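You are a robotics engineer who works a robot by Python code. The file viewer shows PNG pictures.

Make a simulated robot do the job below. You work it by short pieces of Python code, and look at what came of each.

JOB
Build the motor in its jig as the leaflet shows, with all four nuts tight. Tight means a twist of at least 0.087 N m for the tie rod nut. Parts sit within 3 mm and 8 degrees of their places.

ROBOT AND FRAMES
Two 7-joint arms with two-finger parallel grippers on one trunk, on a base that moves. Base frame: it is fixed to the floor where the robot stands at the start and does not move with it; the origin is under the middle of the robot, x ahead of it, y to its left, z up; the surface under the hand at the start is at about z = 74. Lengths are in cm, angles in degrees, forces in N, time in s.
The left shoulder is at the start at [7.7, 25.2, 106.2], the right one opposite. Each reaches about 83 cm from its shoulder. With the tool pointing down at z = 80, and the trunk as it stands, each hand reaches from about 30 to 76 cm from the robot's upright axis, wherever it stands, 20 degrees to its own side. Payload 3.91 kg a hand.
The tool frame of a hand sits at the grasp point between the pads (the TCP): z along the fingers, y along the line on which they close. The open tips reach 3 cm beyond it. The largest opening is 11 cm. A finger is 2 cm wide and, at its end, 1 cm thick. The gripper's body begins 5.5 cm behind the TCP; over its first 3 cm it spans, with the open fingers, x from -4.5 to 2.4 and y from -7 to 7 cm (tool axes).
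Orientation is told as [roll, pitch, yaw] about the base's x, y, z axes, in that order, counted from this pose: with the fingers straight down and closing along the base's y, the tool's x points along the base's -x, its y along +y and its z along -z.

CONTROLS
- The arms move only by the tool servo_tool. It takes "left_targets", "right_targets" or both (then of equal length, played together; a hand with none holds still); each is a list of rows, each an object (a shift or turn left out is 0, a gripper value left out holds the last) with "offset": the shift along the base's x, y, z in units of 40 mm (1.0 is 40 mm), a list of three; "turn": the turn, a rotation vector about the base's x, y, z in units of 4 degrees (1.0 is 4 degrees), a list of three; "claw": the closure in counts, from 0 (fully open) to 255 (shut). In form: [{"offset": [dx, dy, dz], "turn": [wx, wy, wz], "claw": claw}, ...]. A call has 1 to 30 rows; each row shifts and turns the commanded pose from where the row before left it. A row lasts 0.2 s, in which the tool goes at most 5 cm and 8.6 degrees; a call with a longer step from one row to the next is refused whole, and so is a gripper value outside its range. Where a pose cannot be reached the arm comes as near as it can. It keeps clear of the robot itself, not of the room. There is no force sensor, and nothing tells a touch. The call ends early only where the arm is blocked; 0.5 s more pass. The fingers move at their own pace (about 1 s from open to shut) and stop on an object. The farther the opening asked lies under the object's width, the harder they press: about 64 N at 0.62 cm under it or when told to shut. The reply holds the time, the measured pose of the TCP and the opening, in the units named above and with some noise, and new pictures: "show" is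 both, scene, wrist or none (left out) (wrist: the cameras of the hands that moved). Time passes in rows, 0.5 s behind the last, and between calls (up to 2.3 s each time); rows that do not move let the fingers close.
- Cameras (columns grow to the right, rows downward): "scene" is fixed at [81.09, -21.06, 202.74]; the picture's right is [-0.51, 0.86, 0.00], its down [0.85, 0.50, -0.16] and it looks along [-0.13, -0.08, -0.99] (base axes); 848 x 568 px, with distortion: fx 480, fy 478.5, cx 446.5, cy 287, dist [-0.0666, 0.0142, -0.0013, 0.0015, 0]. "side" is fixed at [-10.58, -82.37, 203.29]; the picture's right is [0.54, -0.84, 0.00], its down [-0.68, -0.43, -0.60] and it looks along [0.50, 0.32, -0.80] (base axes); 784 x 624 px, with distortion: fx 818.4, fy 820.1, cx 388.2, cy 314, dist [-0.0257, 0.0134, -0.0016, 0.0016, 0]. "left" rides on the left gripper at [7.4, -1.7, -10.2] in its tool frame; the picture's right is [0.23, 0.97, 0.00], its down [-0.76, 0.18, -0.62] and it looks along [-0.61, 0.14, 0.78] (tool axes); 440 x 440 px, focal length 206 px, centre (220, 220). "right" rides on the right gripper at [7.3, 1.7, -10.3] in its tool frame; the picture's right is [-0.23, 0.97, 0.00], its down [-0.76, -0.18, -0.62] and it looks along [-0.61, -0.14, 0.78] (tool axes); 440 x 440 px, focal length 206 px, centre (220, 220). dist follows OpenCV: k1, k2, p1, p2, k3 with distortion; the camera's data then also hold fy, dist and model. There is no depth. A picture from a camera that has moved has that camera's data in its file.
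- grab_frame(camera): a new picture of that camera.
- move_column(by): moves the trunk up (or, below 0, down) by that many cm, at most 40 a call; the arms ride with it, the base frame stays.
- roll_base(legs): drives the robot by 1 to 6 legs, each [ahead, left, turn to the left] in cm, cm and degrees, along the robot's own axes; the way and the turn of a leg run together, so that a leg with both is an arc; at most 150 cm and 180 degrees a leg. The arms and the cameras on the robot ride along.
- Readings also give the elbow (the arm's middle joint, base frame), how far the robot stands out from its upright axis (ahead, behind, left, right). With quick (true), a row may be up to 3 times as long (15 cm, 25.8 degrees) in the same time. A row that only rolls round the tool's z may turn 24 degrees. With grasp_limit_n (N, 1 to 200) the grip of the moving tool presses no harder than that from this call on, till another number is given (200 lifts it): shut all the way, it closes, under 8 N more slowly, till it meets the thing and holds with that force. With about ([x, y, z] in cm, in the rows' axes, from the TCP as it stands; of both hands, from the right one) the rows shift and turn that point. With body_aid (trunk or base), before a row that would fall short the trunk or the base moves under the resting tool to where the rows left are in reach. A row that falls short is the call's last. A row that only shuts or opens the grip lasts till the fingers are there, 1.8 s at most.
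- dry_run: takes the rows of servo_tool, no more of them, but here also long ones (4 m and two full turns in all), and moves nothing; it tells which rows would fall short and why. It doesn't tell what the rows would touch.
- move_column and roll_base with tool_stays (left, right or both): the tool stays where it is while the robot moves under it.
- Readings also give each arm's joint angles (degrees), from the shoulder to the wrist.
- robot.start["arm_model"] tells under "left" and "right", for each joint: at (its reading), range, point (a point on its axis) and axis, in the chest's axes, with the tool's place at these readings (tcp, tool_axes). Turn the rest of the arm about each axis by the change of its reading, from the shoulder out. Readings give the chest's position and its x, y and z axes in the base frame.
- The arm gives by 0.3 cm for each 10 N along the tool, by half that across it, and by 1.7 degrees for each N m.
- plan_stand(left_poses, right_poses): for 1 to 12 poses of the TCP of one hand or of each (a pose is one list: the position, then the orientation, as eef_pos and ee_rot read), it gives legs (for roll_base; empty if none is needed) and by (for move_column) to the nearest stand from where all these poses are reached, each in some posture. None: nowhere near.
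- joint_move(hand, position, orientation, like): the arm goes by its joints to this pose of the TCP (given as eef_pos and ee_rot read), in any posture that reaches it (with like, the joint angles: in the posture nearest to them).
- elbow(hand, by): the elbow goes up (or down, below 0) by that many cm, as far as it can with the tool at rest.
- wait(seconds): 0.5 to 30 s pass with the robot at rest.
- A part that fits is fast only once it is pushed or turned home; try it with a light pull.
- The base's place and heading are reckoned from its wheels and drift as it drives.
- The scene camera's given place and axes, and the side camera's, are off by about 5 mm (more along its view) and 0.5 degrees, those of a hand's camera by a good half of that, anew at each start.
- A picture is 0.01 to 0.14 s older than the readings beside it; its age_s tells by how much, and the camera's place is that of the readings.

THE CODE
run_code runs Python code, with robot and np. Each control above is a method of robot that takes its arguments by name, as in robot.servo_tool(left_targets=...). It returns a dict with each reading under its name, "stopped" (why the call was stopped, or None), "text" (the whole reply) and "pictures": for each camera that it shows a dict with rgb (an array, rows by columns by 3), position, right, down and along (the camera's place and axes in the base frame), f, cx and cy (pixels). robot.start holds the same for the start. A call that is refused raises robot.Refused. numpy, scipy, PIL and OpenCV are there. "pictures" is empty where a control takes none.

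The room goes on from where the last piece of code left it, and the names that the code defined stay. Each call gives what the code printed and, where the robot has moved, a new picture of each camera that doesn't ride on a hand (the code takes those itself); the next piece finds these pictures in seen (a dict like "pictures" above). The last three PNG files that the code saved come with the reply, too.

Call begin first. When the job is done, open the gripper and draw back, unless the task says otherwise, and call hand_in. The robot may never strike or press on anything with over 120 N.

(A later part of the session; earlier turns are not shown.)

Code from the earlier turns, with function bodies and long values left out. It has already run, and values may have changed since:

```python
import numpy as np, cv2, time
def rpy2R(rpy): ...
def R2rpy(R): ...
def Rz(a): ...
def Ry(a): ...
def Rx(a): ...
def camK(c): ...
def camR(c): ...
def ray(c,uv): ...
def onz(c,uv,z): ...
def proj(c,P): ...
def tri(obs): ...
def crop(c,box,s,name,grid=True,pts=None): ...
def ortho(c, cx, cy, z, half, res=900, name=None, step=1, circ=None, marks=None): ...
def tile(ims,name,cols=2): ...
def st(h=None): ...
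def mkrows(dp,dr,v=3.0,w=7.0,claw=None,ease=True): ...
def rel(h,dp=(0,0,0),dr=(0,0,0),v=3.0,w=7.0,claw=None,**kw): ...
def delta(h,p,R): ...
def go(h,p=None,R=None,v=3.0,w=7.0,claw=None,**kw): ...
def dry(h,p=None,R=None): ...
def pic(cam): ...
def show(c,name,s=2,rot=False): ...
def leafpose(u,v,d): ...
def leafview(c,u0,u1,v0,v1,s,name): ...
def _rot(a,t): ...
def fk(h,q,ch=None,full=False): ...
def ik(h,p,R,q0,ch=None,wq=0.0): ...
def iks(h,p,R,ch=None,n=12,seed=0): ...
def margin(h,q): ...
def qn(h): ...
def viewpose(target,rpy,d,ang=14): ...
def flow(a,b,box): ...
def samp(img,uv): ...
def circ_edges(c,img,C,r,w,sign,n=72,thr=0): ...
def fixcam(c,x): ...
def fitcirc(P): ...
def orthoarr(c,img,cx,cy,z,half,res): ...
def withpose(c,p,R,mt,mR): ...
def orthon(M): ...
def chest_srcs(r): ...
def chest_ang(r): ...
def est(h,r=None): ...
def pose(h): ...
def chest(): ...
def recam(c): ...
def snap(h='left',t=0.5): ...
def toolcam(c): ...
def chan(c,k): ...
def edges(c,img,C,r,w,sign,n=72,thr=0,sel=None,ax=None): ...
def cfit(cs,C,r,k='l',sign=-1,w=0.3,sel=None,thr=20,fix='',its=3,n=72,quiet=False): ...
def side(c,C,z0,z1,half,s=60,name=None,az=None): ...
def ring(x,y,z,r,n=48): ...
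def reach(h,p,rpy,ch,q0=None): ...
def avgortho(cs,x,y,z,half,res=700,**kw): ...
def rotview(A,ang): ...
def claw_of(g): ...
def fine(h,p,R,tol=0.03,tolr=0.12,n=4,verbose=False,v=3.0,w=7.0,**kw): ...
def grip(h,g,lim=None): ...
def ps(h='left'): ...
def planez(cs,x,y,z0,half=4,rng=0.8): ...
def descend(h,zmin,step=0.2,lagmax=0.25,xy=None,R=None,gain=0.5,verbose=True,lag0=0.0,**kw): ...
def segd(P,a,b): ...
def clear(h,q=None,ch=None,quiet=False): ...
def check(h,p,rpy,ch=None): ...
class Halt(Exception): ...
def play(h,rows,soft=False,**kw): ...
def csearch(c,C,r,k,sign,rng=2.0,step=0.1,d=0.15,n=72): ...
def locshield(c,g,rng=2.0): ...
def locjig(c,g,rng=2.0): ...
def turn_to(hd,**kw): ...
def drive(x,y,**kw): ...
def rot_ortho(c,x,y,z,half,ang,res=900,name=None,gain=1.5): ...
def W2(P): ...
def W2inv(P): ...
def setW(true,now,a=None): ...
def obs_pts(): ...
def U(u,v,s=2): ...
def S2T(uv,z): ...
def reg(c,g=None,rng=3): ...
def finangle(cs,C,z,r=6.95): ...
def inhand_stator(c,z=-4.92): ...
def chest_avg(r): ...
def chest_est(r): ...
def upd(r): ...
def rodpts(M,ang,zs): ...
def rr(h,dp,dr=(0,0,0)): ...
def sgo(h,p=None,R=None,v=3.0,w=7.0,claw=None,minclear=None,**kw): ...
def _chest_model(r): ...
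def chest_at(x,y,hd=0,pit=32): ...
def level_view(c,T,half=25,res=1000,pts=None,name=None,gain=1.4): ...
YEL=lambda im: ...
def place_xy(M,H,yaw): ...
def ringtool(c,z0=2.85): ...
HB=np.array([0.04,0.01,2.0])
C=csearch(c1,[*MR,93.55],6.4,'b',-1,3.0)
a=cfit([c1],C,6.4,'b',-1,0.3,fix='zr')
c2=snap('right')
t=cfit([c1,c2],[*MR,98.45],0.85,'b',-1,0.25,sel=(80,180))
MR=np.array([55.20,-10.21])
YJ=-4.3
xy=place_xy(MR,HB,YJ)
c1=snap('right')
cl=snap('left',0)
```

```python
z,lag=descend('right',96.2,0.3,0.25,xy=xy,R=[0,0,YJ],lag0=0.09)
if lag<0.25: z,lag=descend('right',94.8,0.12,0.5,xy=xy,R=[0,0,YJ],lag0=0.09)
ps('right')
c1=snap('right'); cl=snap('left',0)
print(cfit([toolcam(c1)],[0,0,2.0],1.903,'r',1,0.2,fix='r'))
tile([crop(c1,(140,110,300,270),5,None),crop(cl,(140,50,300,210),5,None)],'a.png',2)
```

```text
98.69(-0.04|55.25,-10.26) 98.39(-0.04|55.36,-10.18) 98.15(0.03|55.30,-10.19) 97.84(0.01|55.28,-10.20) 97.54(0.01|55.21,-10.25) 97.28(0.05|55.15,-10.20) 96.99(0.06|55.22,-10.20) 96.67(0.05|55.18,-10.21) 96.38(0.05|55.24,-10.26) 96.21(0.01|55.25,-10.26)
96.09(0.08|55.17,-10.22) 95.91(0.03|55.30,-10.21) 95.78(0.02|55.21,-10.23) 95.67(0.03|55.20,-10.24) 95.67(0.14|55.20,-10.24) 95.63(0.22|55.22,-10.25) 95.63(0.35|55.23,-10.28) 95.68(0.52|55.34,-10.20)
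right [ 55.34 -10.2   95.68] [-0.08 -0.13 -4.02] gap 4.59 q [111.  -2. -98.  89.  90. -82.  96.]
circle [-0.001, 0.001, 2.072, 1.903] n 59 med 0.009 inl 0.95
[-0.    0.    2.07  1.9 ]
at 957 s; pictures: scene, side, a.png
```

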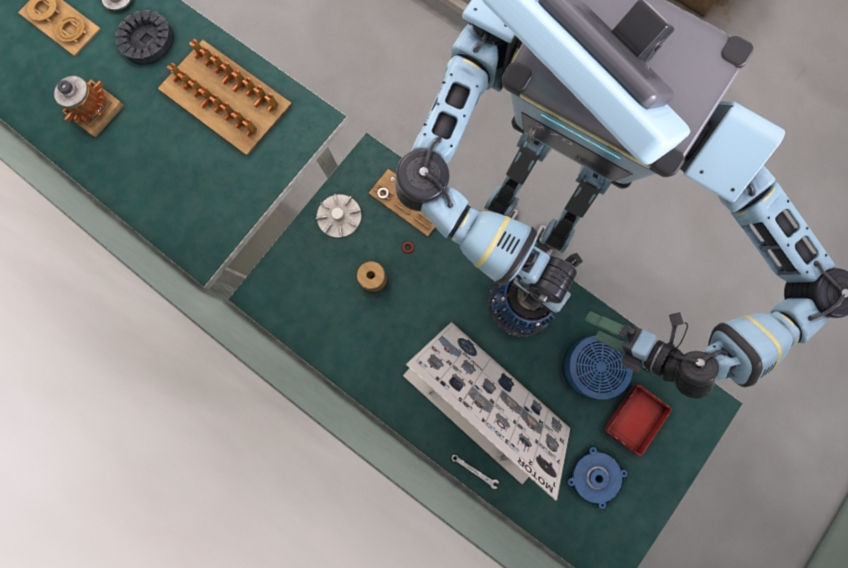

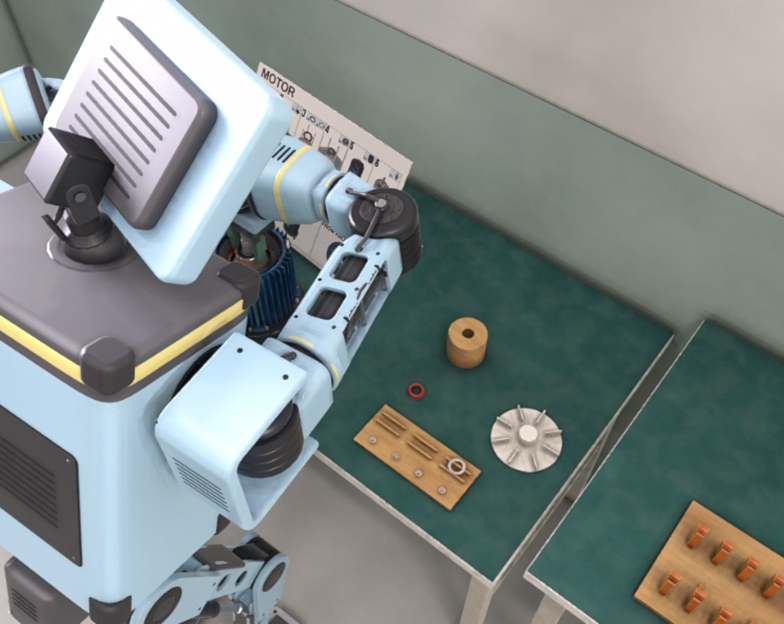

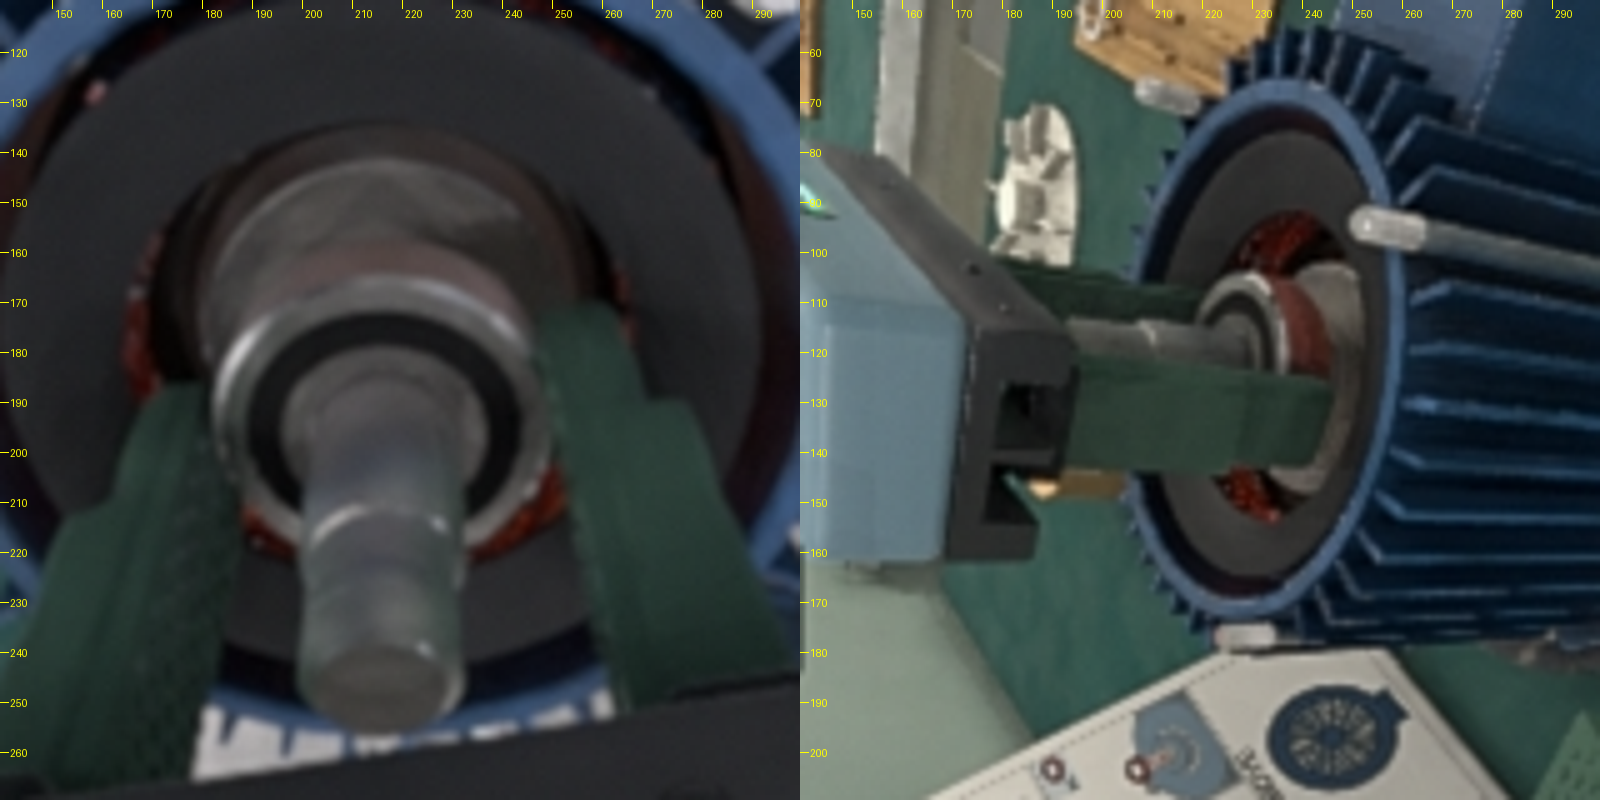

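```python
rel('right',[0,0,0.45]); print(grip('right',5.2)); rel('right',[0,0,8.3],v=1.5); ps('right')
c1=snap('right')
cfit([c1],[*MR,93.6],1.903,'r',1,0.2,fix='r')
crop(c1,(120,60,320,260),4,'b.png')
sgo('right',[55,-35,102],[0,0,40],minclear=3)
sgo('right',[48.8,-57.5,84],[0,0,85],minclear=3,claw=claw_of(4.4))
c1=snap('right'); ps('right'); show(c1,'a.png')
C=csearch(c1,[48.8,-58.6,75.55],1.5,'b',-1,2.0); print(C)
w=cfit([c1],C,1.5,'b',-1,0.25,fix='z')
ortho(c1,w[0],w[1],75.55,3.5,700,'c1.png',circ=[(w[0],w[1],1.5)])
```

```text
5.22
right [ 55.15 -10.11 104.09] [-0.2   0.3  -3.93] gap 5.22 q [118.  -1. -91.  89.  98. -89.  96.]
circle [55.252, -10.213, 93.444, 1.903] n 69 med 0.007 inl 0.84
right [ 48.69 -57.41  83.88] [-0.09  0.11 85.13] gap 4.36 q [  96.   80. -107.  126.   68.  -67.  -33.]
[ 48.6  -58.8   75.55]
circle [48.77, -58.733, 75.55, 1.516] n 72 med 0.020 inl 0.88
at 966 s; pictures: scene, side, b.png, a.png, c1.png
```

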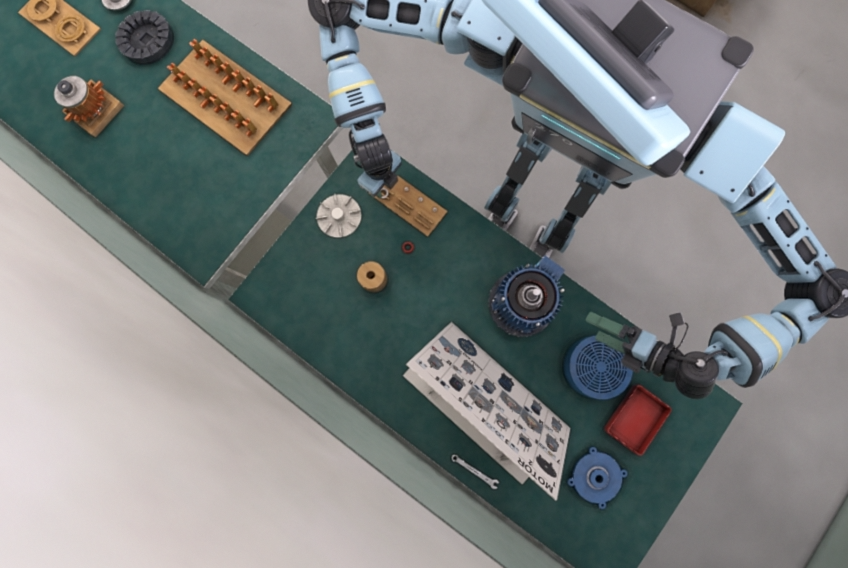

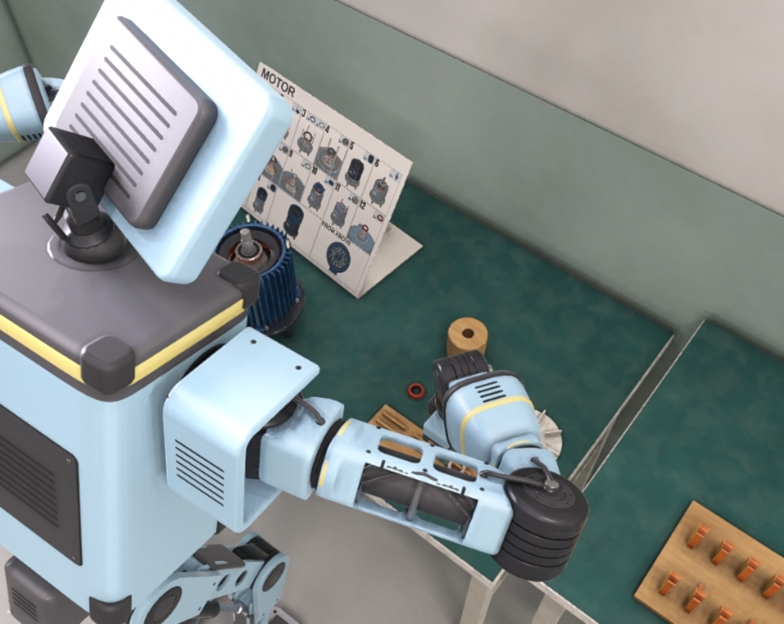

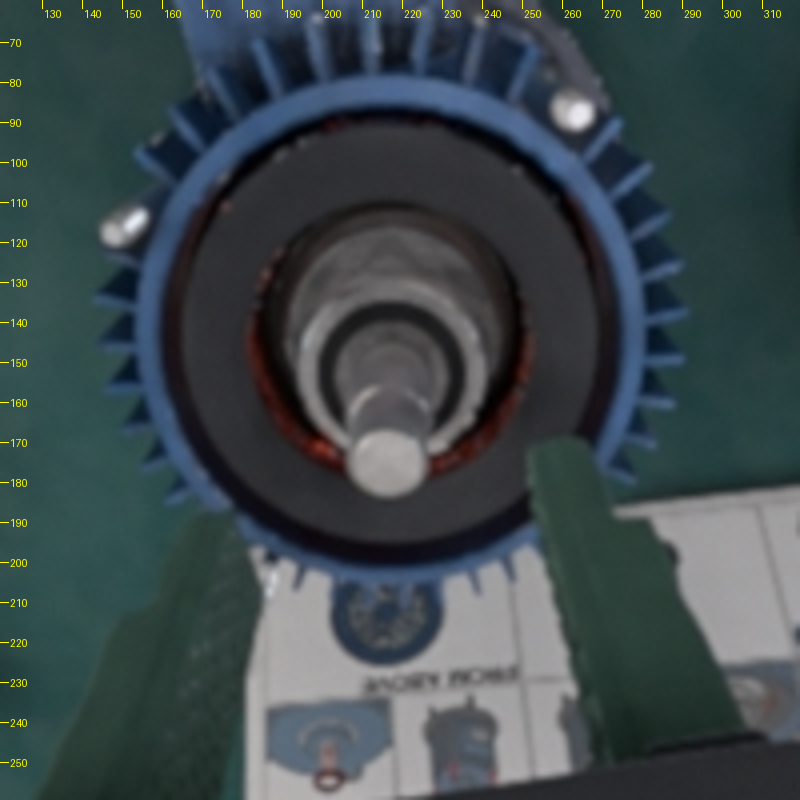

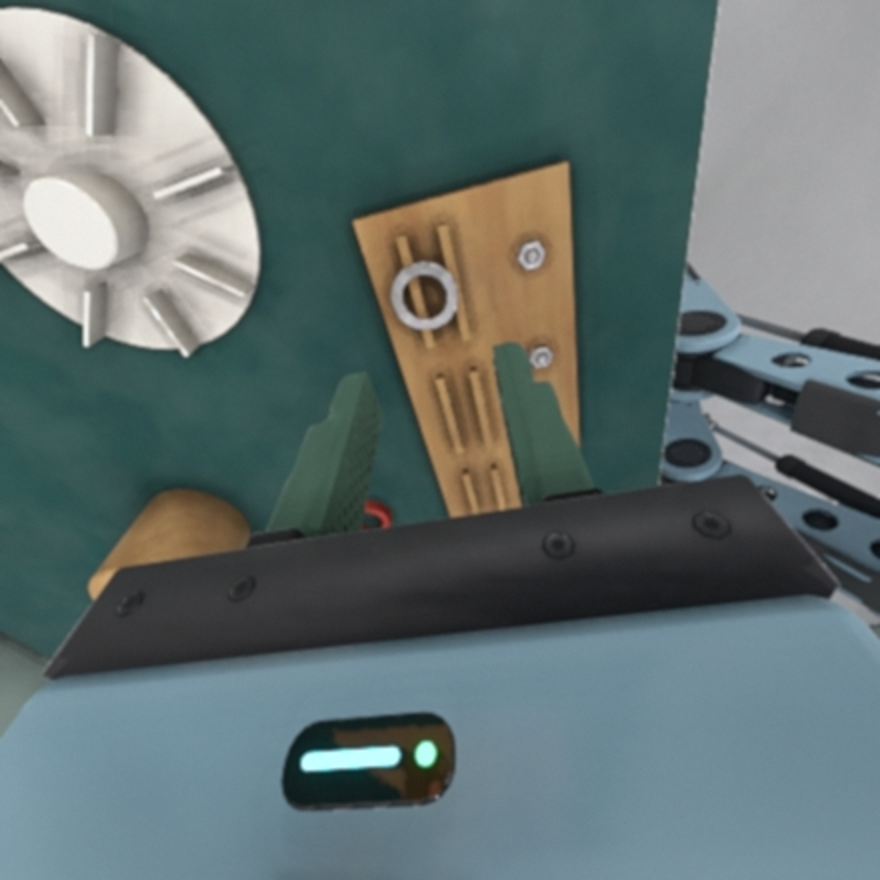

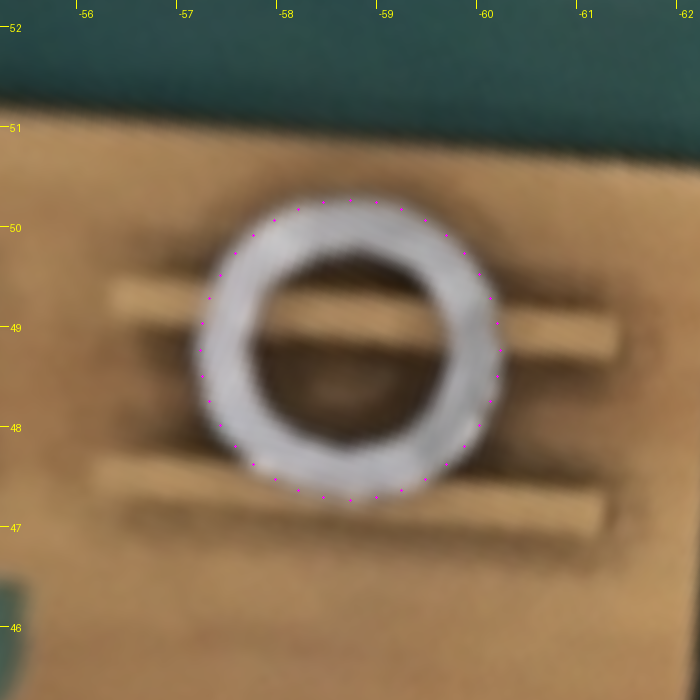

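```python
sgo('right',[48.3,-58.7,80.0],[0,0,85],v=2); c2=snap('right'); ps('right')
sgo('right',[48.3,-58.7,80.0],[0,0,5]); c3=snap('right'); ps('right')
w=cfit([c2,c3],[48.77,-58.73,75.55],1.5,'b',-1,0.25,sel=(80,180))
w2=cfit([c2,c3],[48.77,-58.73,75.55],1.03,'b',1,0.2,sel=(0,100))
tile([ortho(c,48.3,-58.7,w[2]-0.1,3.5,700,circ=[(w[0],w[1],1.5)]) for c in (c2,c3)],'a.png')
```

```text
right [ 48.25 -58.69  79.99] [-0.06  0.19 85.18] gap 4.36 q [  91.   79. -109.  121.   64.  -61.  -34.]
right [ 48.27 -58.68  79.97] [-0.27 -0.1   5.16] gap 4.36 q [  87.   79. -104.  121.   64.  -62.   46.]
circle [48.762, -58.728, 75.513, 1.492] n 80 med 0.012 inl 1.00
circle [48.781, -58.726, 75.455, 1.002] n 80 med 0.007 inl 1.00
at 972 s; pictures: scene, side, a.png
```

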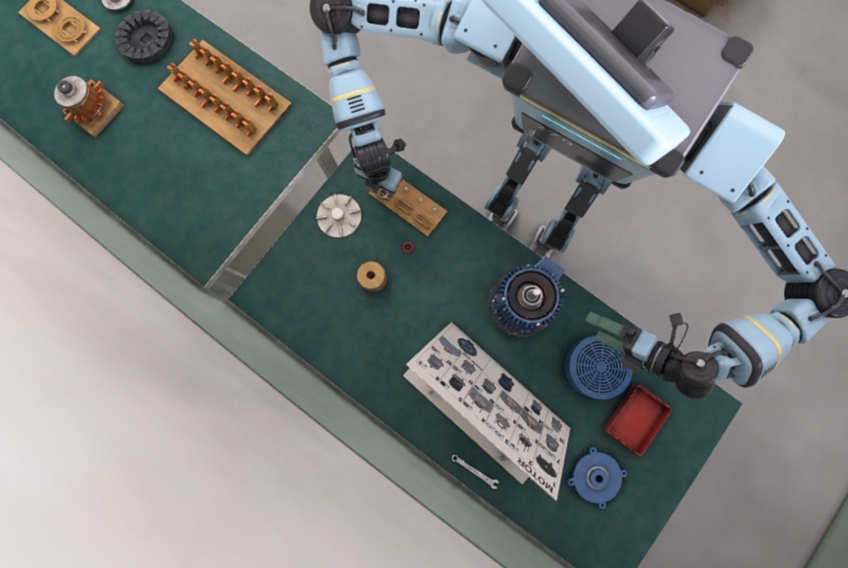

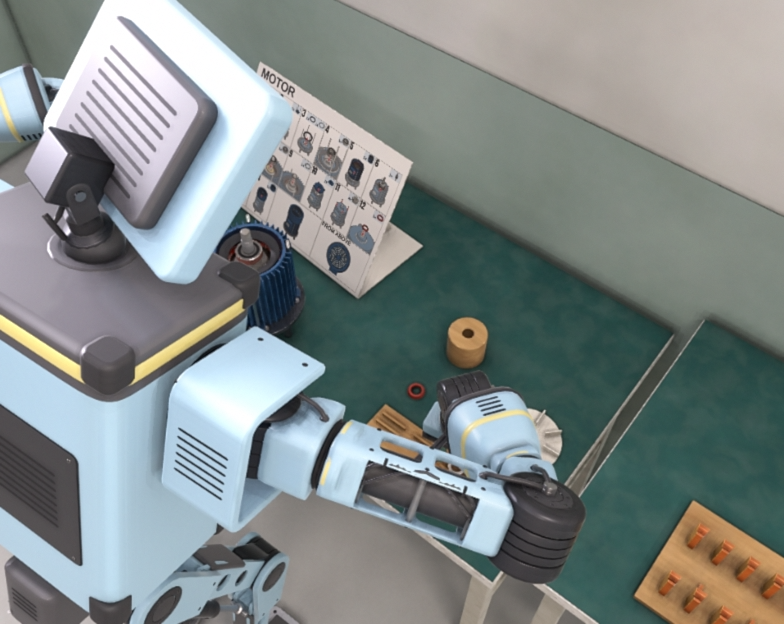

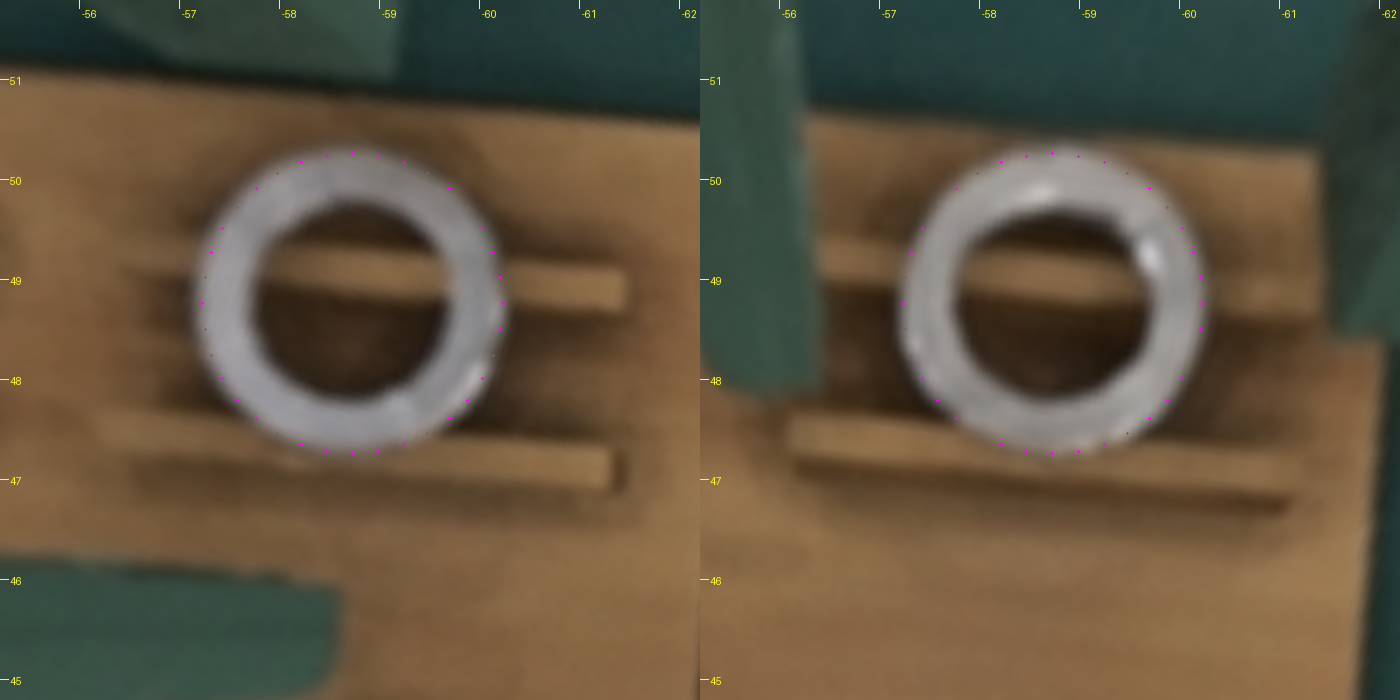

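```python
sgo('right',[48.3,-58.70,79.5],[0,0,85.3],claw=claw_of(4.7))
fine('right',[48.3,-58.70,79.0],[0,0,85.3])
z,lag=descend('right',78.1,0.15,0.2,xy=[48.3,-58.70],R=[0,0,85.3]); ps('right')
print(grip('right',0,12)); ps('right')
c0=snap('right',0)
rel('right',[0,0,2.5],v=0.8); c4=snap('right'); ps('right')
HW=cfit([toolcam(c4)],[0,0,2.65],1.5,'b',-1,0.25,fix='r'); cfit([toolcam(c4)],[0,0,2.65],1.0,'b',1,0.2,fix='r')
tile([crop(c,(160,130,280,250),6,None) for c in (c0,c4)],'a.png')
```

```text
78.88(0.09|48.30,-58.65) 78.75(0.12|48.29,-58.76) 78.58(0.09|48.29,-58.69) 78.39(0.05|48.25,-58.67) 78.25(0.06|48.28,-58.71) 78.15(0.05|48.33,-58.69)
right [ 48.33 -58.69  78.15] [-0.13  0.1  85.34] gap 4.7 q [  95.   77. -115.  120.   63.  -58.  -32.]
2.79
right [ 48.3  -58.62  78.18] [-0.12  0.04 85.41] gap 2.79 q [  95.   77. -115.  120.   63.  -58.  -32.]
right [ 48.28 -58.6   80.57] [-0.05  0.01 85.43] gap 2.79 q [  97.   80. -113.  123.   66.  -61.  -34.]
circle [0.183, 0.041, 2.504, 1.5] n 69 med 0.017 inl 0.74
circle [0.084, 0.043, 2.625, 1.0] n 72 med 0.008 inl 0.93
at 984 s; pictures: scene, side, a.png
```

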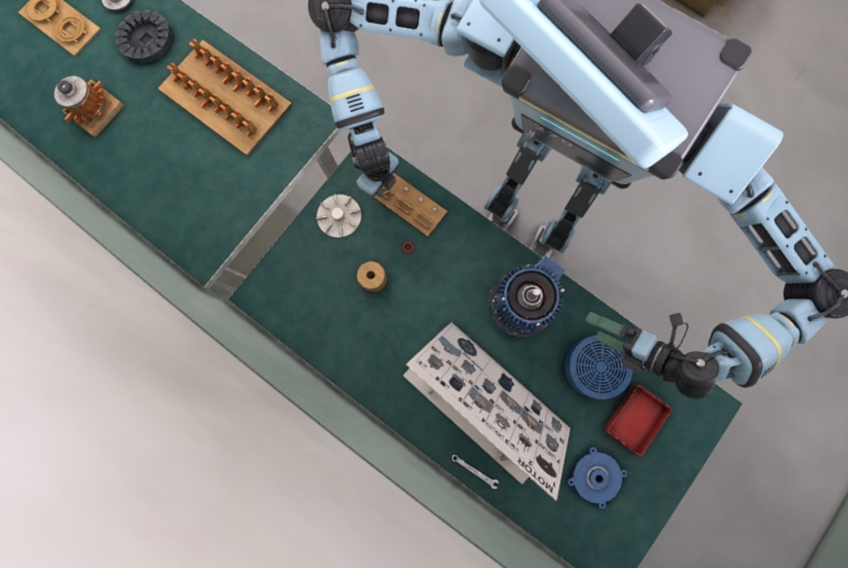

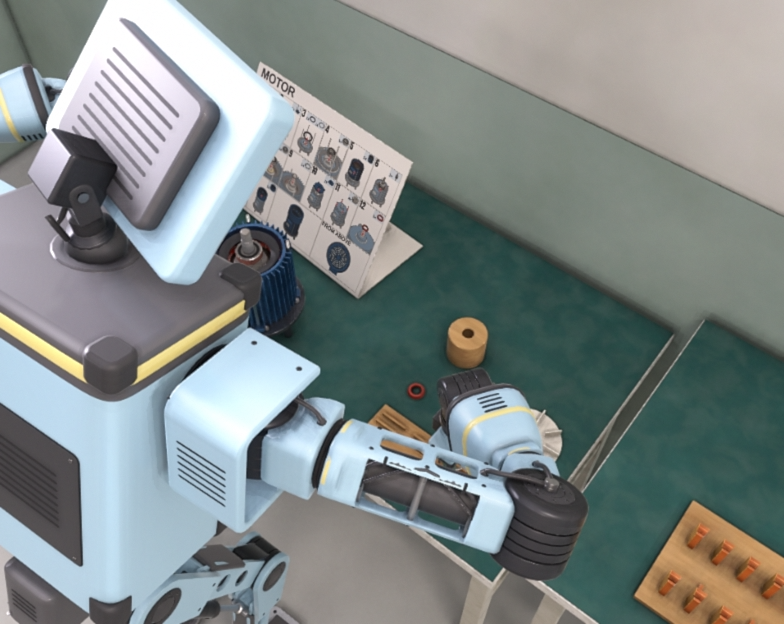

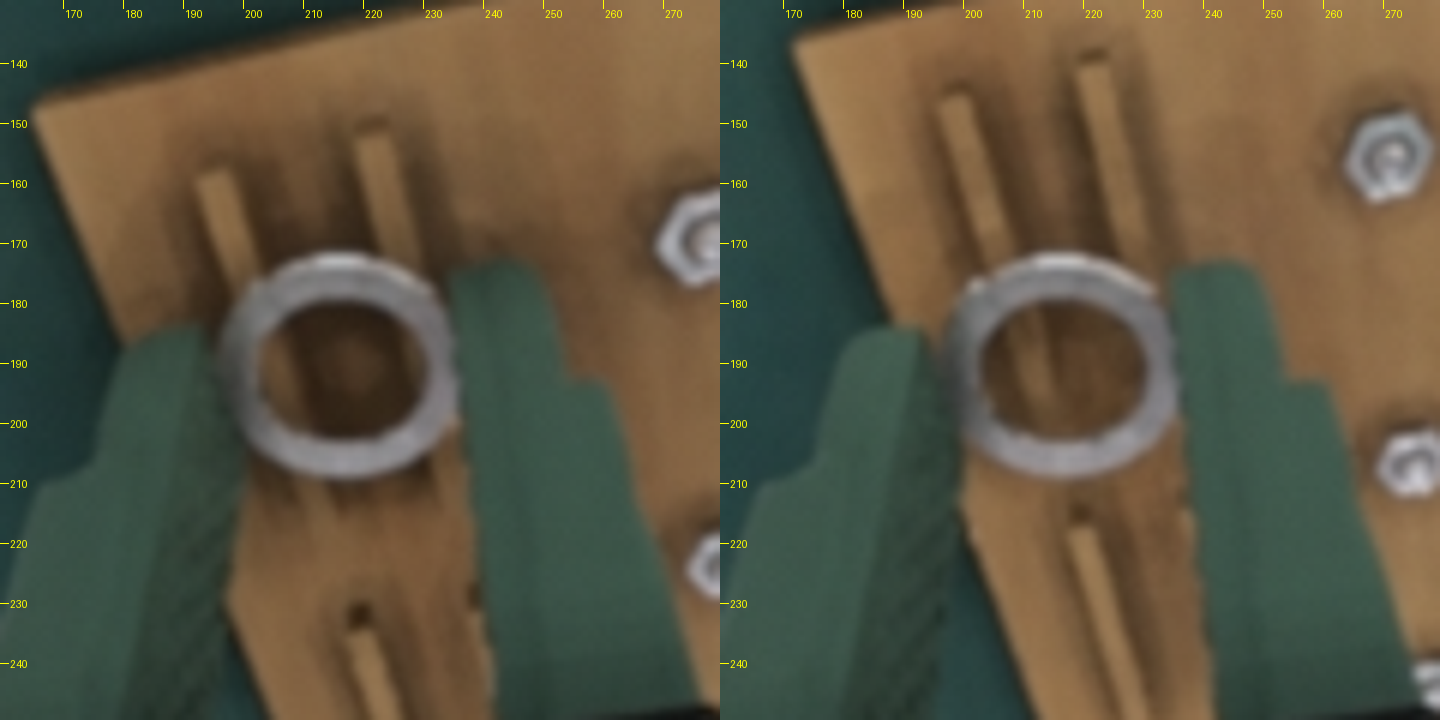

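```python
NUTV=[c1,c2,c3,c4]
HW=np.array([0.07,0.03,2.67]); xy=place_xy(MR,HW,YJ); print(xy)
sgo('right',[52,-50,90],[0,0,60],minclear=3)
sgo('right',[55,-28,104],[0,0,20],minclear=3)
sgo('right',[*xy,103],[0,0,YJ],v=2.5); fine('right',[*xy,102.0],[0,0,YJ]); ps('right')
c1=snap('right'); cfit([toolcam(c1)],[0,0,2.65],1.0,'b',0,0.2,fix='zr'); cfit([c1],[*MR,93.5],6.4,'b',-1,0.3,fix='zr')
z,lag=descend('right',99.7,0.25,0.2,xy=xy,R=[0,0,YJ]); ps('right')
c2=snap('right'); cl=snap('left',0)
tile([crop(c1,(170,140,270,240),7,None),crop(c2,(170,140,270,240),7,None),crop(cl,(170,70,270,170),7,None)],'a.png',2)
```

```text
[ 55.27 -10.25]
right [ 55.35 -10.25 101.96] [-0.27 -0.14 -4.17] gap 2.79 q [116.  -1. -92.  90.  95. -88.  97.]
circle [0.049, 0.019, 2.65, 1.0] n 72 med 0.019 inl 0.90
circle [55.255, -10.253, 93.5, 6.4] n 59 med 0.016 inl 0.90
101.84(0.13|55.36,-10.25) 101.53(0.07|55.32,-10.21) 101.22(0.01|55.27,-10.16) 101.03(0.07|55.18,-10.22) 100.79(0.08|55.31,-10.33) 100.60(0.14|55.20,-10.22) 100.36(0.15|55.21,-10.23) 100.13(0.17|55.27,-10.23) 99.88(0.17|55.28,-10.23) 99.82(0.12|55.28,-10.27)
right [ 55.28 -10.27  99.82] [-0.07  0.09 -4.28] gap 2.79 q [114.  -1. -93.  90.  93. -87.  97.]
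at 999 s; pictures: scene, side, a.png
```

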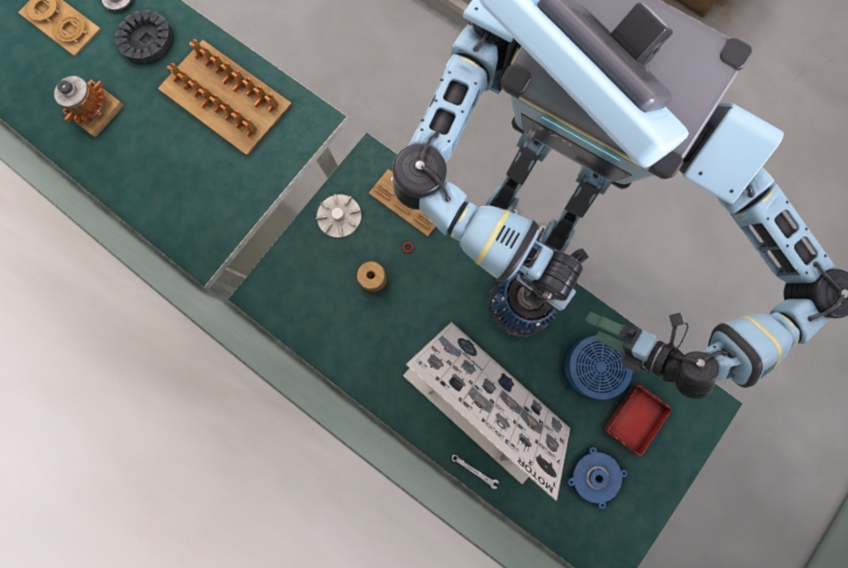

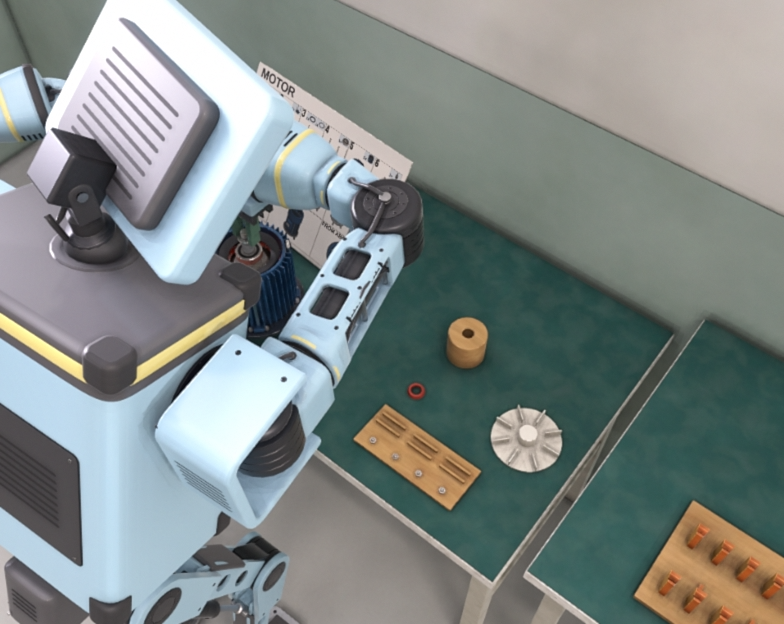

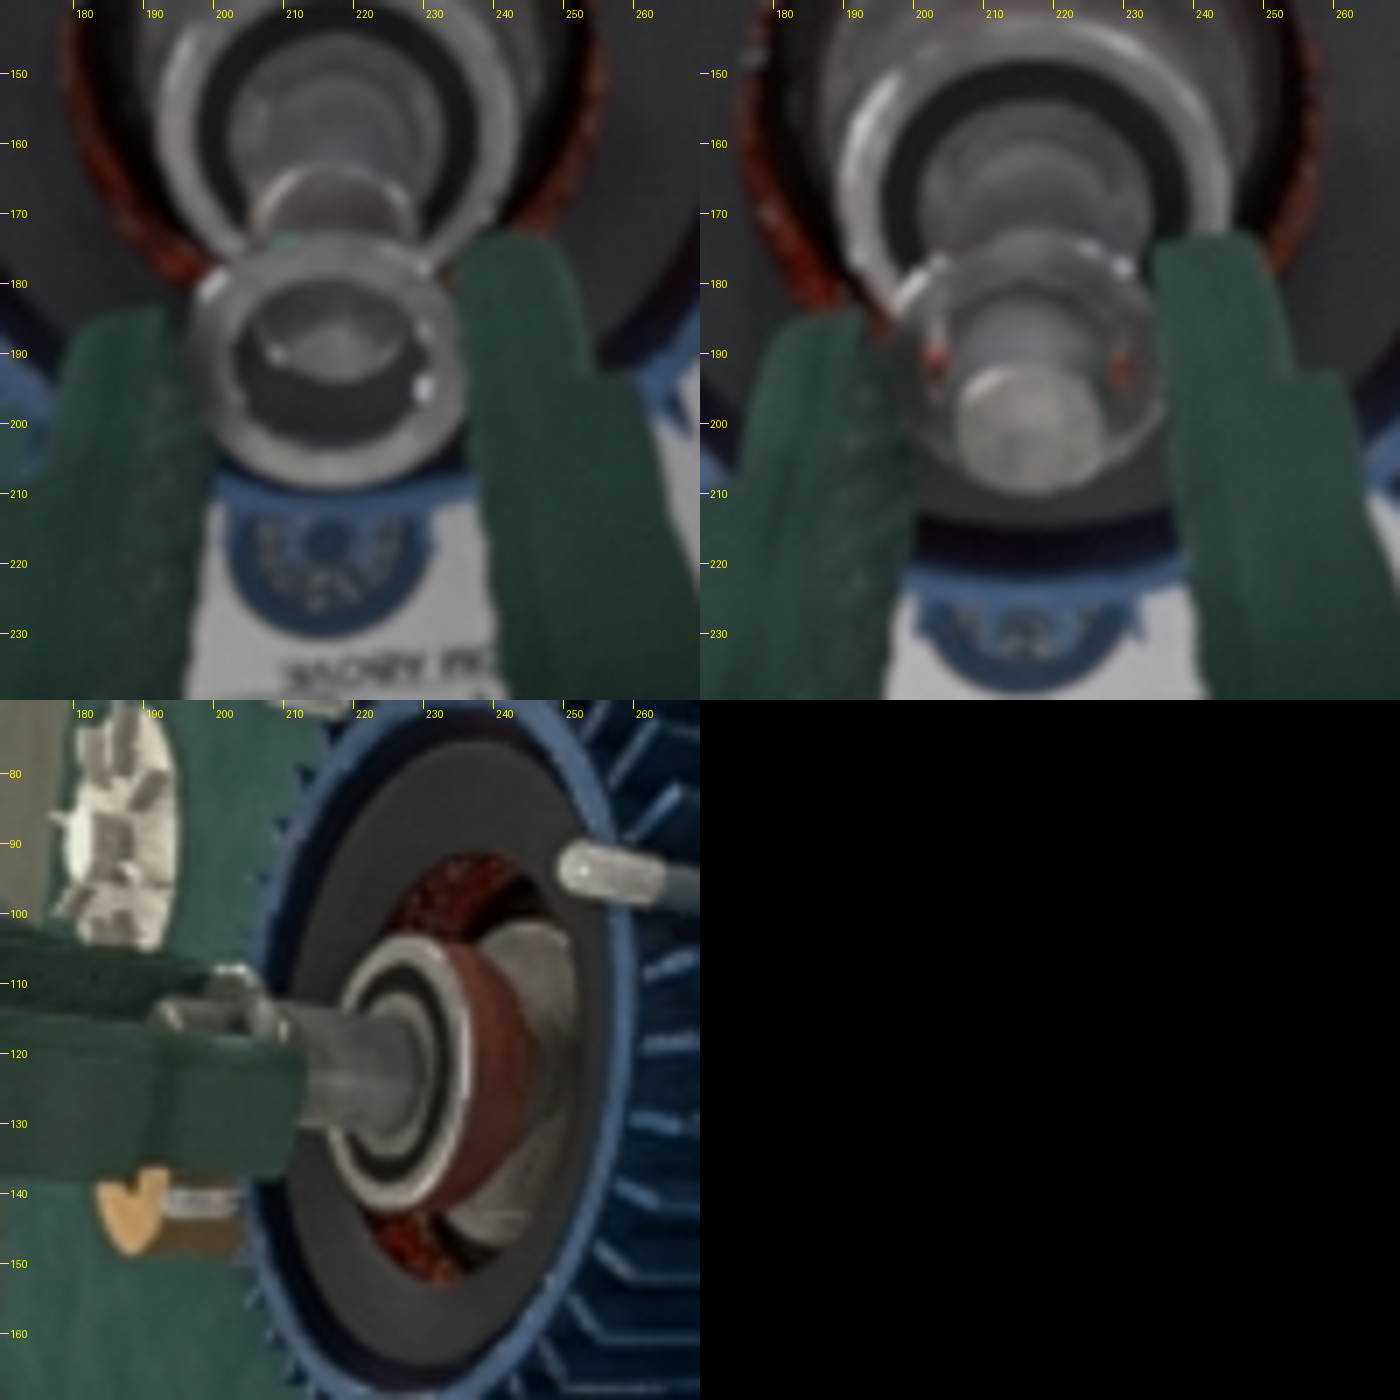

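```python
z,lag=descend('right',98.5,0.12,0.28,xy=xy,R=[0,0,YJ],lag0=0.1); ps('right')
c1=snap('right')
if lag<0.28:
    z,lag=descend('right',97.0,0.3,0.28,xy=xy,R=[0,0,YJ],lag0=0.1)
    if lag<0.28: z,lag=descend('right',96.2,0.1,0.2,xy=xy,R=[0,0,YJ],lag0=0.08)
ps('right')
c2=snap('right'); cl=snap('left',0)
tile([crop(c1,(170,140,270,240),7,None),crop(c2,(170,140,270,240),7,None),crop(cl,(170,70,270,170),7,None)],'a.png',2)
```

```text
99.76(0.10|55.28,-10.23) 99.58(0.03|55.33,-10.22) 99.52(0.10|55.30,-10.22) 99.40(0.10|55.30,-10.23) 99.28(0.10|55.19,-10.26) 99.10(0.04|55.28,-10.31) 98.97(0.03|55.27,-10.27) 98.85(0.03|55.27,-10.31) 98.79(0.09|55.31,-10.30) 98.67(0.09|55.31,-10.31) 98.54(0.04|55.24,-10.25)
right [ 55.24 -10.25  98.54] [-0.11 -0.36 -4.27] gap 2.79 q [113.  -1. -95.  90.  92. -85.  97.]
98.30(0.09|55.26,-10.23) 97.94(0.03|55.27,-10.23) 97.64(0.03|55.23,-10.24) 97.39(0.08|55.31,-10.24) 96.96(-0.04|55.19,-10.20) 97.16(0.16|55.24,-10.20)
97.03(0.05|55.24,-10.22) 96.91(0.03|55.28,-10.22) 96.79(0.01|55.28,-10.22) 96.66(-0.01|55.27,-10.26) 96.67(0.09|55.24,-10.19) 96.68(0.21|55.30,-10.21)
right [ 55.3  -10.21  96.68] [ 0.17  0.2  -4.24] gap 2.79 q [111.  -1. -96.  90.  90. -84.  97.]
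at 1012 s; pictures: scene, side, a.png
```

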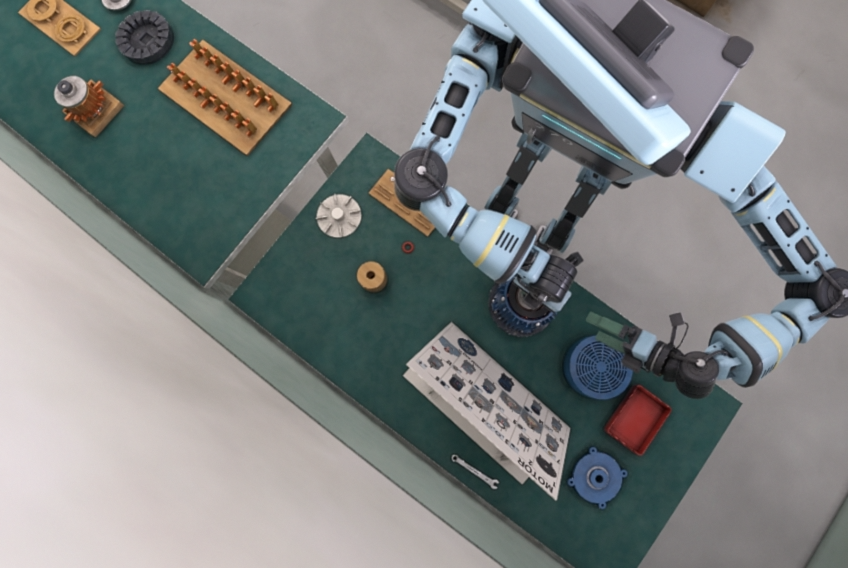

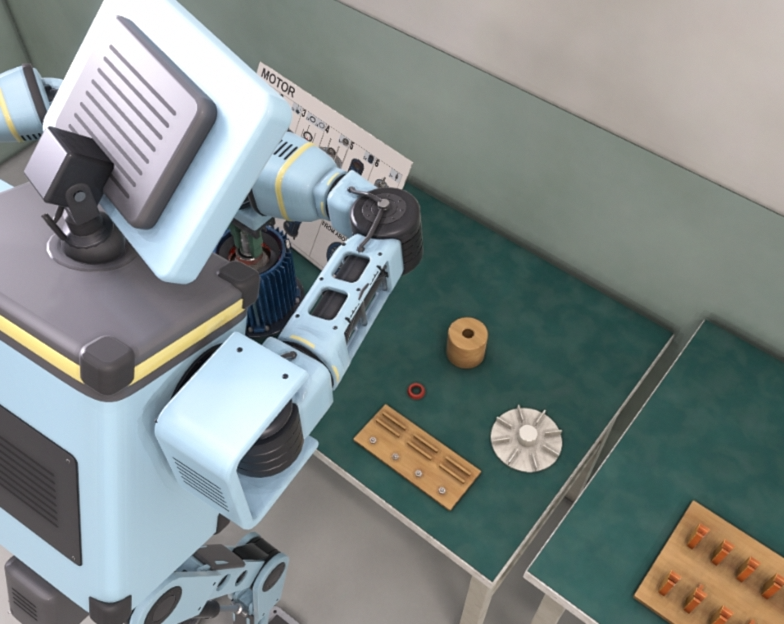

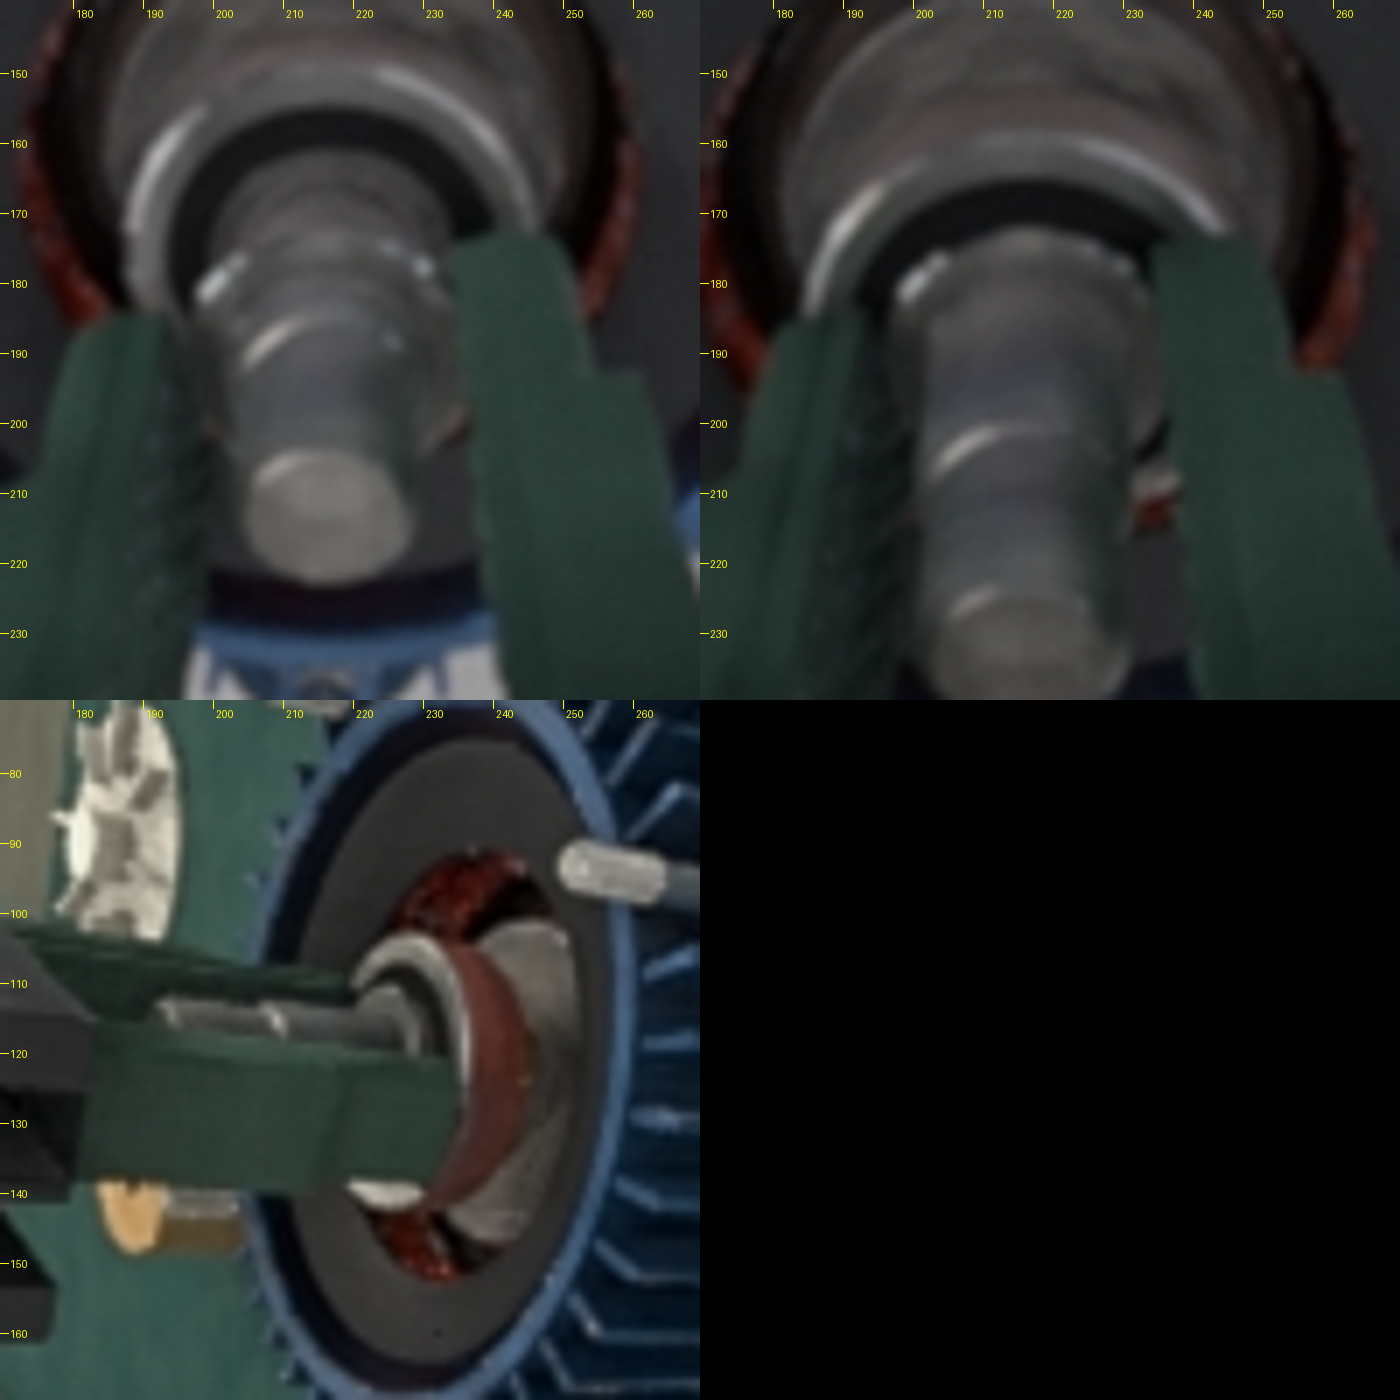

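```python
rel('right',[0,0,0.25]); print(grip('right',4.0)); rel('right',[0,0,7],v=1.5); ps('right')
c1=snap('right'); cl=snap('left',0)
a=side(cl,MR,90.5,99.5,4.5,90,'a.png')
crop(c1,(170,105,270,205),8,'b.png')
```

```text
3.99
right [ 55.31 -10.47 103.73] [ 0.11  0.14 -4.31] gap 3.99 q [118.  -1. -91.  90.  97. -89.  96.]
at 1016 s; pictures: scene, side, a.png, b.png
```

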